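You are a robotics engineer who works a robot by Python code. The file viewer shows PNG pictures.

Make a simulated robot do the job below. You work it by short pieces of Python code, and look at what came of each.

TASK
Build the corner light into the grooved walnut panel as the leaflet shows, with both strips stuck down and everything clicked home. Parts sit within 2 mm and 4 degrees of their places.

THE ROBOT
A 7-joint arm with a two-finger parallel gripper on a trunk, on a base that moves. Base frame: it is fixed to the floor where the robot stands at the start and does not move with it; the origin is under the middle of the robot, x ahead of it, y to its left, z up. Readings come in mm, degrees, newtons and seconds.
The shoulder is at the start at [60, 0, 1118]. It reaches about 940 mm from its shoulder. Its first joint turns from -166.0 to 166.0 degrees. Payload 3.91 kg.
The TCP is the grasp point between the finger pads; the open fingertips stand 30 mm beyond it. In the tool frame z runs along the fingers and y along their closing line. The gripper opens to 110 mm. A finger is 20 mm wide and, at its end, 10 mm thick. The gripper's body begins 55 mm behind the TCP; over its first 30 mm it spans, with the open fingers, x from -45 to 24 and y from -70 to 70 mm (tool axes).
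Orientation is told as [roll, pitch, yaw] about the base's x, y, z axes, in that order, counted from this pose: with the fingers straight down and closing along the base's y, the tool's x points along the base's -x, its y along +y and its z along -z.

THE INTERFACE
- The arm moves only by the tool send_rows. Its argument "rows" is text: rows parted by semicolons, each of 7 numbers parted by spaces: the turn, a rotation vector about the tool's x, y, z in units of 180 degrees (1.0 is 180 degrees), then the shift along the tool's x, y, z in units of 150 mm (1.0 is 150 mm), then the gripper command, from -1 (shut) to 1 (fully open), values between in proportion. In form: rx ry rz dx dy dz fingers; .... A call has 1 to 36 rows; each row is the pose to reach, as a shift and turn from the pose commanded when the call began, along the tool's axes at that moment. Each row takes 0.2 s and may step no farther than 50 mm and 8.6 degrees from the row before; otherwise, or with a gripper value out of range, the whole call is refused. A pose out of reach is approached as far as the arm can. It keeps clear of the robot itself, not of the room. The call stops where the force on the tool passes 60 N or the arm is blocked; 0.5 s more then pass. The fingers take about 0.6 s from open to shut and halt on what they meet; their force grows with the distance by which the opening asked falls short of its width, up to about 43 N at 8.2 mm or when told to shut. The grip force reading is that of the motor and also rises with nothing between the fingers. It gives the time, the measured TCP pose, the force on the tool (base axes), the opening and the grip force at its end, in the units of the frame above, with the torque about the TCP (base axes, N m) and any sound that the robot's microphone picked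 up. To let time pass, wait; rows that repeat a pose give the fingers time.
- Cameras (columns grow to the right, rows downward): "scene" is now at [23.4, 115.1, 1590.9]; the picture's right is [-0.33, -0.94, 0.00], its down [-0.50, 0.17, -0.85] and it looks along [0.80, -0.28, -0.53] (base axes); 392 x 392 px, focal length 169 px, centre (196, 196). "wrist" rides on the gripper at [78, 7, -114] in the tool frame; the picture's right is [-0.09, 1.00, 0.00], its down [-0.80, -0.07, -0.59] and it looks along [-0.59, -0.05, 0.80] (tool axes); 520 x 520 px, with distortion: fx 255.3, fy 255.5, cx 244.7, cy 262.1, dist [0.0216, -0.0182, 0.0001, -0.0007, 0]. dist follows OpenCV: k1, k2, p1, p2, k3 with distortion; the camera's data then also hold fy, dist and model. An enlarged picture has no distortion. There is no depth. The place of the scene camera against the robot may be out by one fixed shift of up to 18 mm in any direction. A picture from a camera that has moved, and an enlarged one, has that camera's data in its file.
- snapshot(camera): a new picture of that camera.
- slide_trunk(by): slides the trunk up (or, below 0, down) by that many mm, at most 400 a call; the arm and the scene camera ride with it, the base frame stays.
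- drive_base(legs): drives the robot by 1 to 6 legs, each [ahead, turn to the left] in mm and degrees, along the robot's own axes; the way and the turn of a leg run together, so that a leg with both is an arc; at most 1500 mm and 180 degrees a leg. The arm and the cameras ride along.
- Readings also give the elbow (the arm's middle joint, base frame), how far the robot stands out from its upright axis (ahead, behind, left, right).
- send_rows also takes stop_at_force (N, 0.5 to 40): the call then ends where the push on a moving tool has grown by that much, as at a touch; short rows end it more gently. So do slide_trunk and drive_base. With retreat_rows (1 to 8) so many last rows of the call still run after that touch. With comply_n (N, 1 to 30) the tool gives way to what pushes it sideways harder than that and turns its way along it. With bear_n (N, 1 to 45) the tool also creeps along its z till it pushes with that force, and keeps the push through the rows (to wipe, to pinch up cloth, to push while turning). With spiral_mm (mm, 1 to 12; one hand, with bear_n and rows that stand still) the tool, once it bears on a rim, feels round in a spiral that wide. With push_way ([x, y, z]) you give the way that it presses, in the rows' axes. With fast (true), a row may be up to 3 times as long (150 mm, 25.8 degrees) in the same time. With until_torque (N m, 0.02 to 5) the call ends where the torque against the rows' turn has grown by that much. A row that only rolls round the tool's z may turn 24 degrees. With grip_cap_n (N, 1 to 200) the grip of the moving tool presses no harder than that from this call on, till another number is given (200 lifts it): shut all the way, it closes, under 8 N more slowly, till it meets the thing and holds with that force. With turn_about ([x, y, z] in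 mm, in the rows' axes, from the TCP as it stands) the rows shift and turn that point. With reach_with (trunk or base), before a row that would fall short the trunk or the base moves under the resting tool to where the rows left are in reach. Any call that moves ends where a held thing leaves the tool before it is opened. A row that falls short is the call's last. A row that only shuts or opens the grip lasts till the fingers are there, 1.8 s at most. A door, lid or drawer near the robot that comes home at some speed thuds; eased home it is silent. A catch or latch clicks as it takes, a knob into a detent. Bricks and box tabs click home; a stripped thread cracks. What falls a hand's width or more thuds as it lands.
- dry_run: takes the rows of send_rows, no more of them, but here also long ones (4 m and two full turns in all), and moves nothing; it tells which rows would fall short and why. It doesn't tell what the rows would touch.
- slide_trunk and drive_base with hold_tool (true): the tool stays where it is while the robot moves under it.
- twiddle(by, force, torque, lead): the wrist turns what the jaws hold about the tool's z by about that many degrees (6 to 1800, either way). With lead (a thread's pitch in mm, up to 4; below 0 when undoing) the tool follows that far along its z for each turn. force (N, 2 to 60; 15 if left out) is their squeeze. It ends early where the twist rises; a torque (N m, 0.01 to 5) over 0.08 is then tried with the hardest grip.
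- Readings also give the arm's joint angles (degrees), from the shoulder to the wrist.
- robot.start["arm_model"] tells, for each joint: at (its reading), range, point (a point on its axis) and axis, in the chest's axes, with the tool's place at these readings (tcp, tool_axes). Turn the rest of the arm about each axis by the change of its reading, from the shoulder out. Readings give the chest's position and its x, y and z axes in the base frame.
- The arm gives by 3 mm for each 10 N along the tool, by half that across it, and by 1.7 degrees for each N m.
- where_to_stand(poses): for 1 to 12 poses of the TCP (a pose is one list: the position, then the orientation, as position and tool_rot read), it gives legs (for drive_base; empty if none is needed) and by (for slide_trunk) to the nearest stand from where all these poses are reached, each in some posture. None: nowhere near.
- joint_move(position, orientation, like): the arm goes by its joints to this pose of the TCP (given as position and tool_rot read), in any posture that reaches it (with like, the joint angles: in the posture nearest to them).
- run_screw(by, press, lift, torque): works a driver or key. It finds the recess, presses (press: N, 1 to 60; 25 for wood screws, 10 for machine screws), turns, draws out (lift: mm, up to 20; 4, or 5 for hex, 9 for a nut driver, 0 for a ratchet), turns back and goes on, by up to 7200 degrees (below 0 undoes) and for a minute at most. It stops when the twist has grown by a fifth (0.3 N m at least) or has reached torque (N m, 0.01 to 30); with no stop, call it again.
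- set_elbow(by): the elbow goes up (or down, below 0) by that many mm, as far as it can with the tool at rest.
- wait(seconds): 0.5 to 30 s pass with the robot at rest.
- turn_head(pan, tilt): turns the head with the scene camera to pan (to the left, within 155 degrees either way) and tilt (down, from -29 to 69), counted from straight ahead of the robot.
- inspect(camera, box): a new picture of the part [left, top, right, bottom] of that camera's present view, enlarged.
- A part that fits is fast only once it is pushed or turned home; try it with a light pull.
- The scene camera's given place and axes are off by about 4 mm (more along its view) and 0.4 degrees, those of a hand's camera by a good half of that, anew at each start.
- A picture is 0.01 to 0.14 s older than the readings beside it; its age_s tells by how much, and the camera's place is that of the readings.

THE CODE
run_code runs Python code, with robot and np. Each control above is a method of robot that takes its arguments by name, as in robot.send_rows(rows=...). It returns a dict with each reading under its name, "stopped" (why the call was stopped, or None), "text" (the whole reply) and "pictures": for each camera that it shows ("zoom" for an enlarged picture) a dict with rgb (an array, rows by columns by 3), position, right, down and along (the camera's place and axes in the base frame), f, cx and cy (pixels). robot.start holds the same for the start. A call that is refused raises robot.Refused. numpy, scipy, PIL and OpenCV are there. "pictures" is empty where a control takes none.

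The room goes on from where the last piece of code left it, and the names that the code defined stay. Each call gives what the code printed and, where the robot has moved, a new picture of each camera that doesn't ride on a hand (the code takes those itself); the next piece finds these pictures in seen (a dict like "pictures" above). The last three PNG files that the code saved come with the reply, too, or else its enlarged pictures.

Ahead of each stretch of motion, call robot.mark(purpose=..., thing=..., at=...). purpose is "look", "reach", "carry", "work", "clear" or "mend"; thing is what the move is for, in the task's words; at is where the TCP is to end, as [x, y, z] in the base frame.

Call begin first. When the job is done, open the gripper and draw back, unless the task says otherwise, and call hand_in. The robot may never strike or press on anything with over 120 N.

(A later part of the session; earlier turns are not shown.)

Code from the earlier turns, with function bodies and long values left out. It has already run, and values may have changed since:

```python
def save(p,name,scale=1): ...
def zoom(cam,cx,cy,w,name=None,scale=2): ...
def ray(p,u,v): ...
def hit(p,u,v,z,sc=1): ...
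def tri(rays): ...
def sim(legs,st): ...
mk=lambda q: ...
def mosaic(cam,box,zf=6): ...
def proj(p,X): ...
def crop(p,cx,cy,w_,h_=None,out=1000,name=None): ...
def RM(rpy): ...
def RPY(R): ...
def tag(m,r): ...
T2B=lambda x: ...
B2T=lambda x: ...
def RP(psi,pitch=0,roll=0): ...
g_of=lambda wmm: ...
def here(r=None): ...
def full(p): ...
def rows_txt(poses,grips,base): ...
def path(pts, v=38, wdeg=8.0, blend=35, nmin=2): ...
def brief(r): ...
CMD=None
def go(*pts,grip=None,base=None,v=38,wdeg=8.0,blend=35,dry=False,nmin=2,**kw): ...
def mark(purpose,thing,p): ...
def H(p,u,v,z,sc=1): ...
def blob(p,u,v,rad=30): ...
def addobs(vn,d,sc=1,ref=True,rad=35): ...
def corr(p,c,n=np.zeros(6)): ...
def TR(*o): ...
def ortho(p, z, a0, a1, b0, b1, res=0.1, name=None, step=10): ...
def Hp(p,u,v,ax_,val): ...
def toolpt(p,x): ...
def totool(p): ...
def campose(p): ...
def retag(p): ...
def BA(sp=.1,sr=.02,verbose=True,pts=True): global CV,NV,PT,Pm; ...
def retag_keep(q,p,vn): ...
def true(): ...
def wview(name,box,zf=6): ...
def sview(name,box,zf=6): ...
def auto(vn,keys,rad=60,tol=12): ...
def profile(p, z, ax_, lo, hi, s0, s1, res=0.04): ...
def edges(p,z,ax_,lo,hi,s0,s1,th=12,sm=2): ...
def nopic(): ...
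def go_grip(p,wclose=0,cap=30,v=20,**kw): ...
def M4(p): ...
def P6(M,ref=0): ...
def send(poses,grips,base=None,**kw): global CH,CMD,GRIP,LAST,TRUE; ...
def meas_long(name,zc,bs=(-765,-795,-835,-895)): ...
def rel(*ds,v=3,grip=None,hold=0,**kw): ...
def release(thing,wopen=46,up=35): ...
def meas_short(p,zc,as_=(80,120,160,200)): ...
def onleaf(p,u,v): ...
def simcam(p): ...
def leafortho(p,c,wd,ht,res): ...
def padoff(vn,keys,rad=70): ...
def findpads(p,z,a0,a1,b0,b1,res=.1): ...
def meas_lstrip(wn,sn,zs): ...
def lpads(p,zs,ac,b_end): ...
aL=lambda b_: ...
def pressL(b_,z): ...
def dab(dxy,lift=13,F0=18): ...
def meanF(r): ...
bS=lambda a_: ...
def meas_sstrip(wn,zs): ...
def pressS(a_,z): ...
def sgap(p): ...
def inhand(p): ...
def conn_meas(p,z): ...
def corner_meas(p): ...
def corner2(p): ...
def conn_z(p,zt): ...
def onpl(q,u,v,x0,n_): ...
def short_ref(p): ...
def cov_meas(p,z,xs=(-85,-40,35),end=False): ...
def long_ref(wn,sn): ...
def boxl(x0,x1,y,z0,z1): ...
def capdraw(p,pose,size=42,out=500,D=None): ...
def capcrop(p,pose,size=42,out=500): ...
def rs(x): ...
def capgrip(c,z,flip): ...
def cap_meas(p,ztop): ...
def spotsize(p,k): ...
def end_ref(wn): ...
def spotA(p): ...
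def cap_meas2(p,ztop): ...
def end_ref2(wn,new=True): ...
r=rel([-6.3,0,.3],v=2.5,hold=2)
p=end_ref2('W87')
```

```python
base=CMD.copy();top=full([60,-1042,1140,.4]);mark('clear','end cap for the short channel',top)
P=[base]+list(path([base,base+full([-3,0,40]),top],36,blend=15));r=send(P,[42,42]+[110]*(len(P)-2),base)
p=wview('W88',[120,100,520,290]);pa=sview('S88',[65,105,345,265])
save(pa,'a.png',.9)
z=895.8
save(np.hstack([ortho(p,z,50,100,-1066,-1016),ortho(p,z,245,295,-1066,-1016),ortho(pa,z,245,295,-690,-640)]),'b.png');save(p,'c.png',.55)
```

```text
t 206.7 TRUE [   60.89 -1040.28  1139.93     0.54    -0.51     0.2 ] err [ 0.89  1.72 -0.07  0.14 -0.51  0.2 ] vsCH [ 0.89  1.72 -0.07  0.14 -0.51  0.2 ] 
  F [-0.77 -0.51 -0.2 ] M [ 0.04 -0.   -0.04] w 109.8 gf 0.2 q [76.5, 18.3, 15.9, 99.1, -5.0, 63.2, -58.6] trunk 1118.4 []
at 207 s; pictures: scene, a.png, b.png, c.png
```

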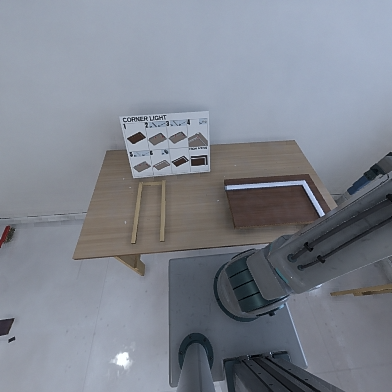

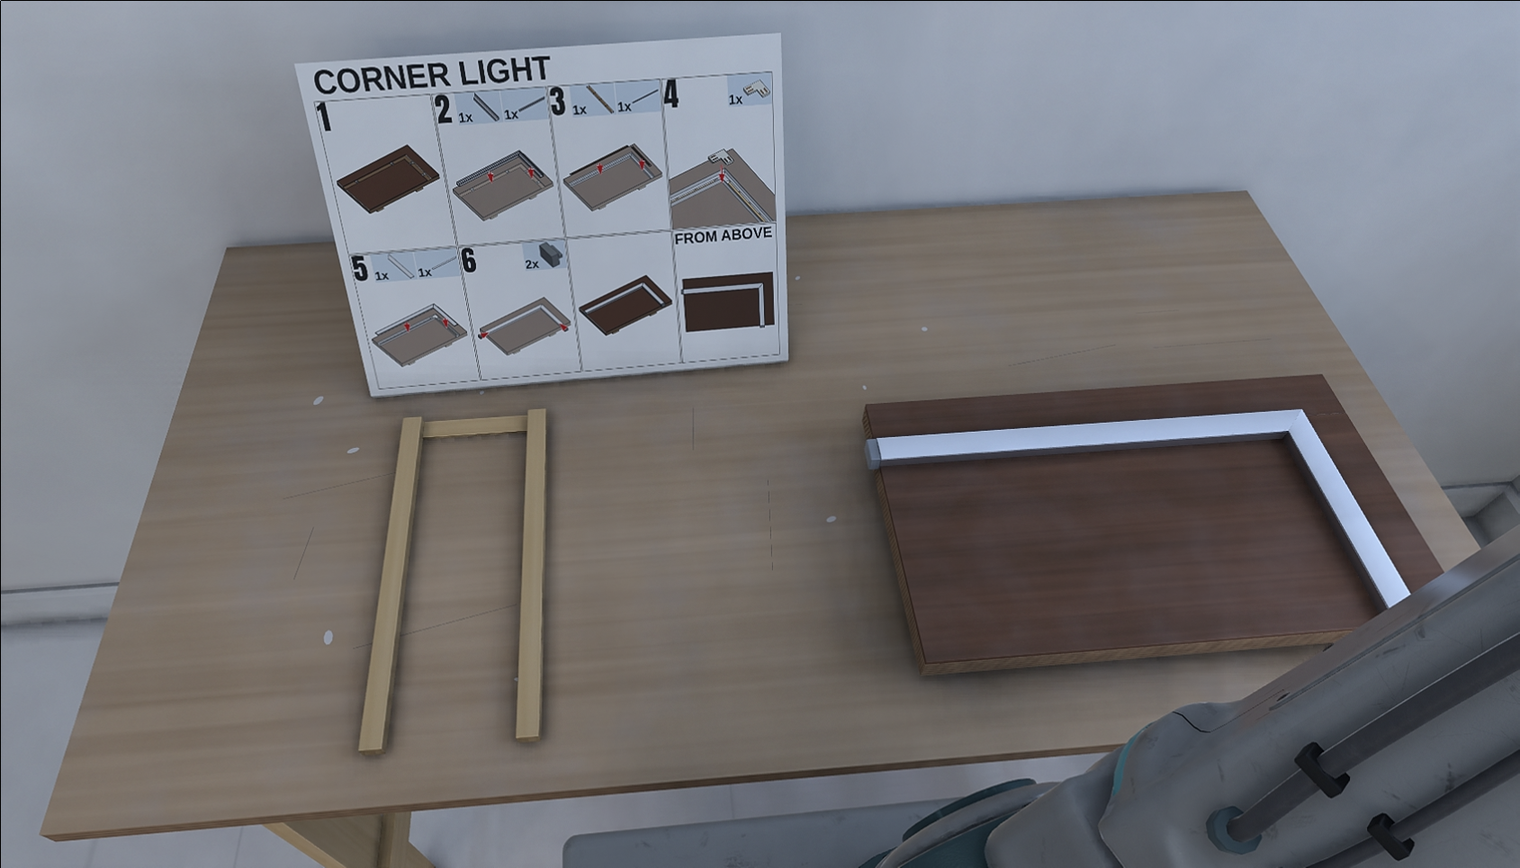

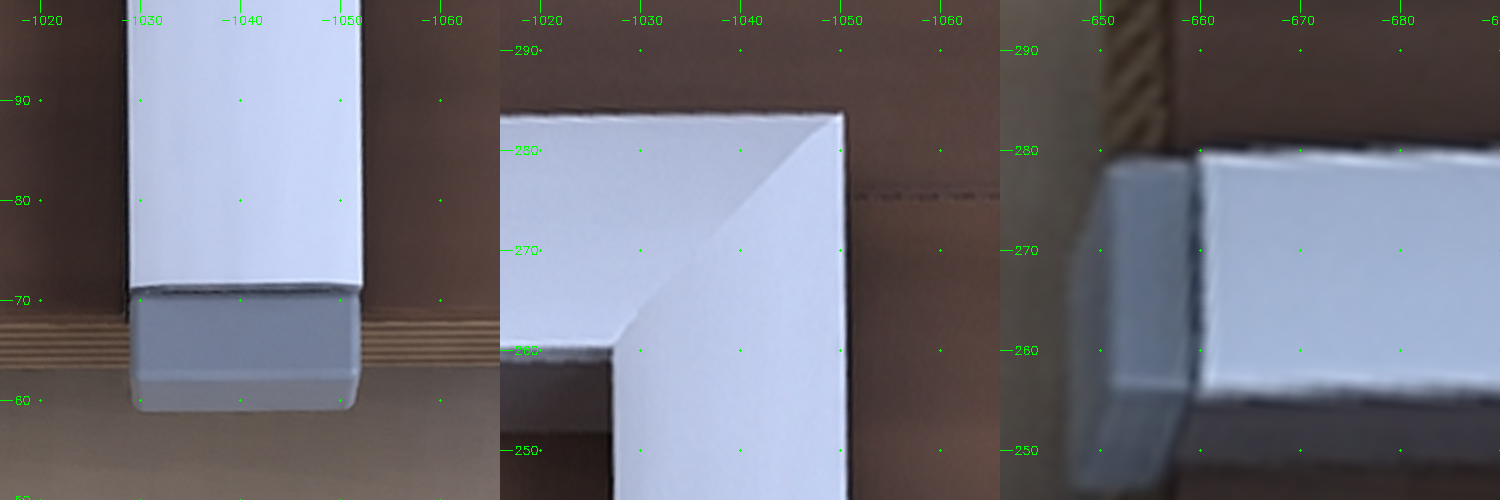

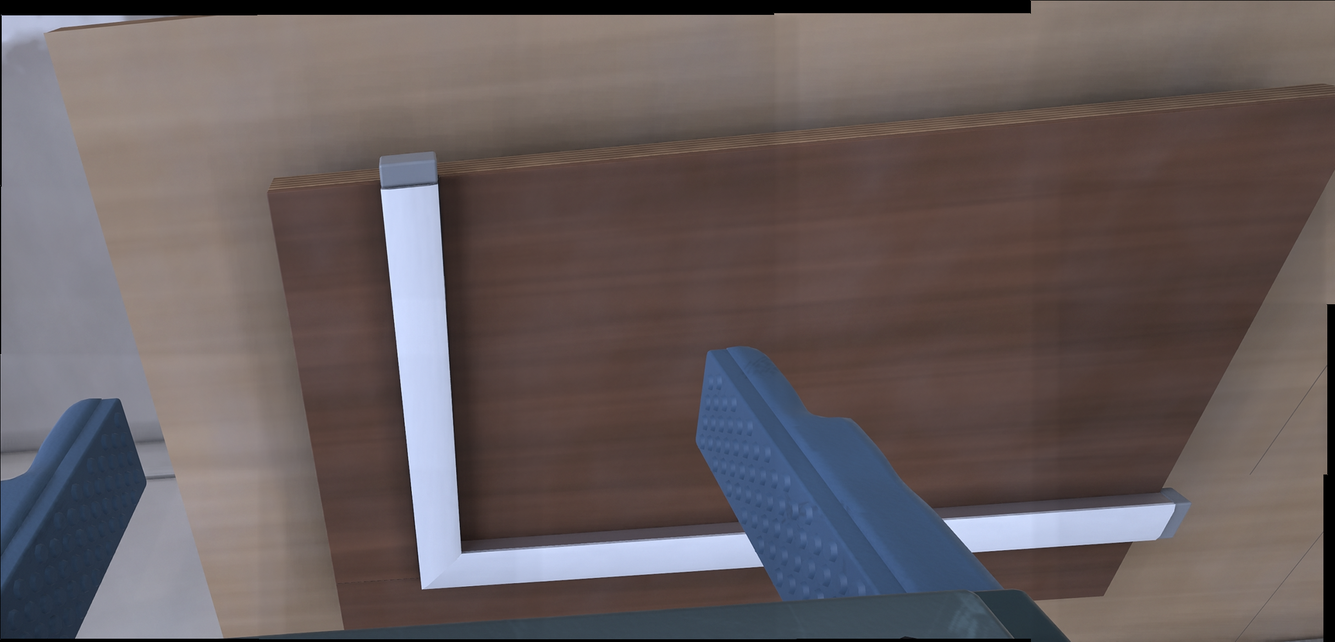

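Request:
hand_in()

```text
Handed in.
```

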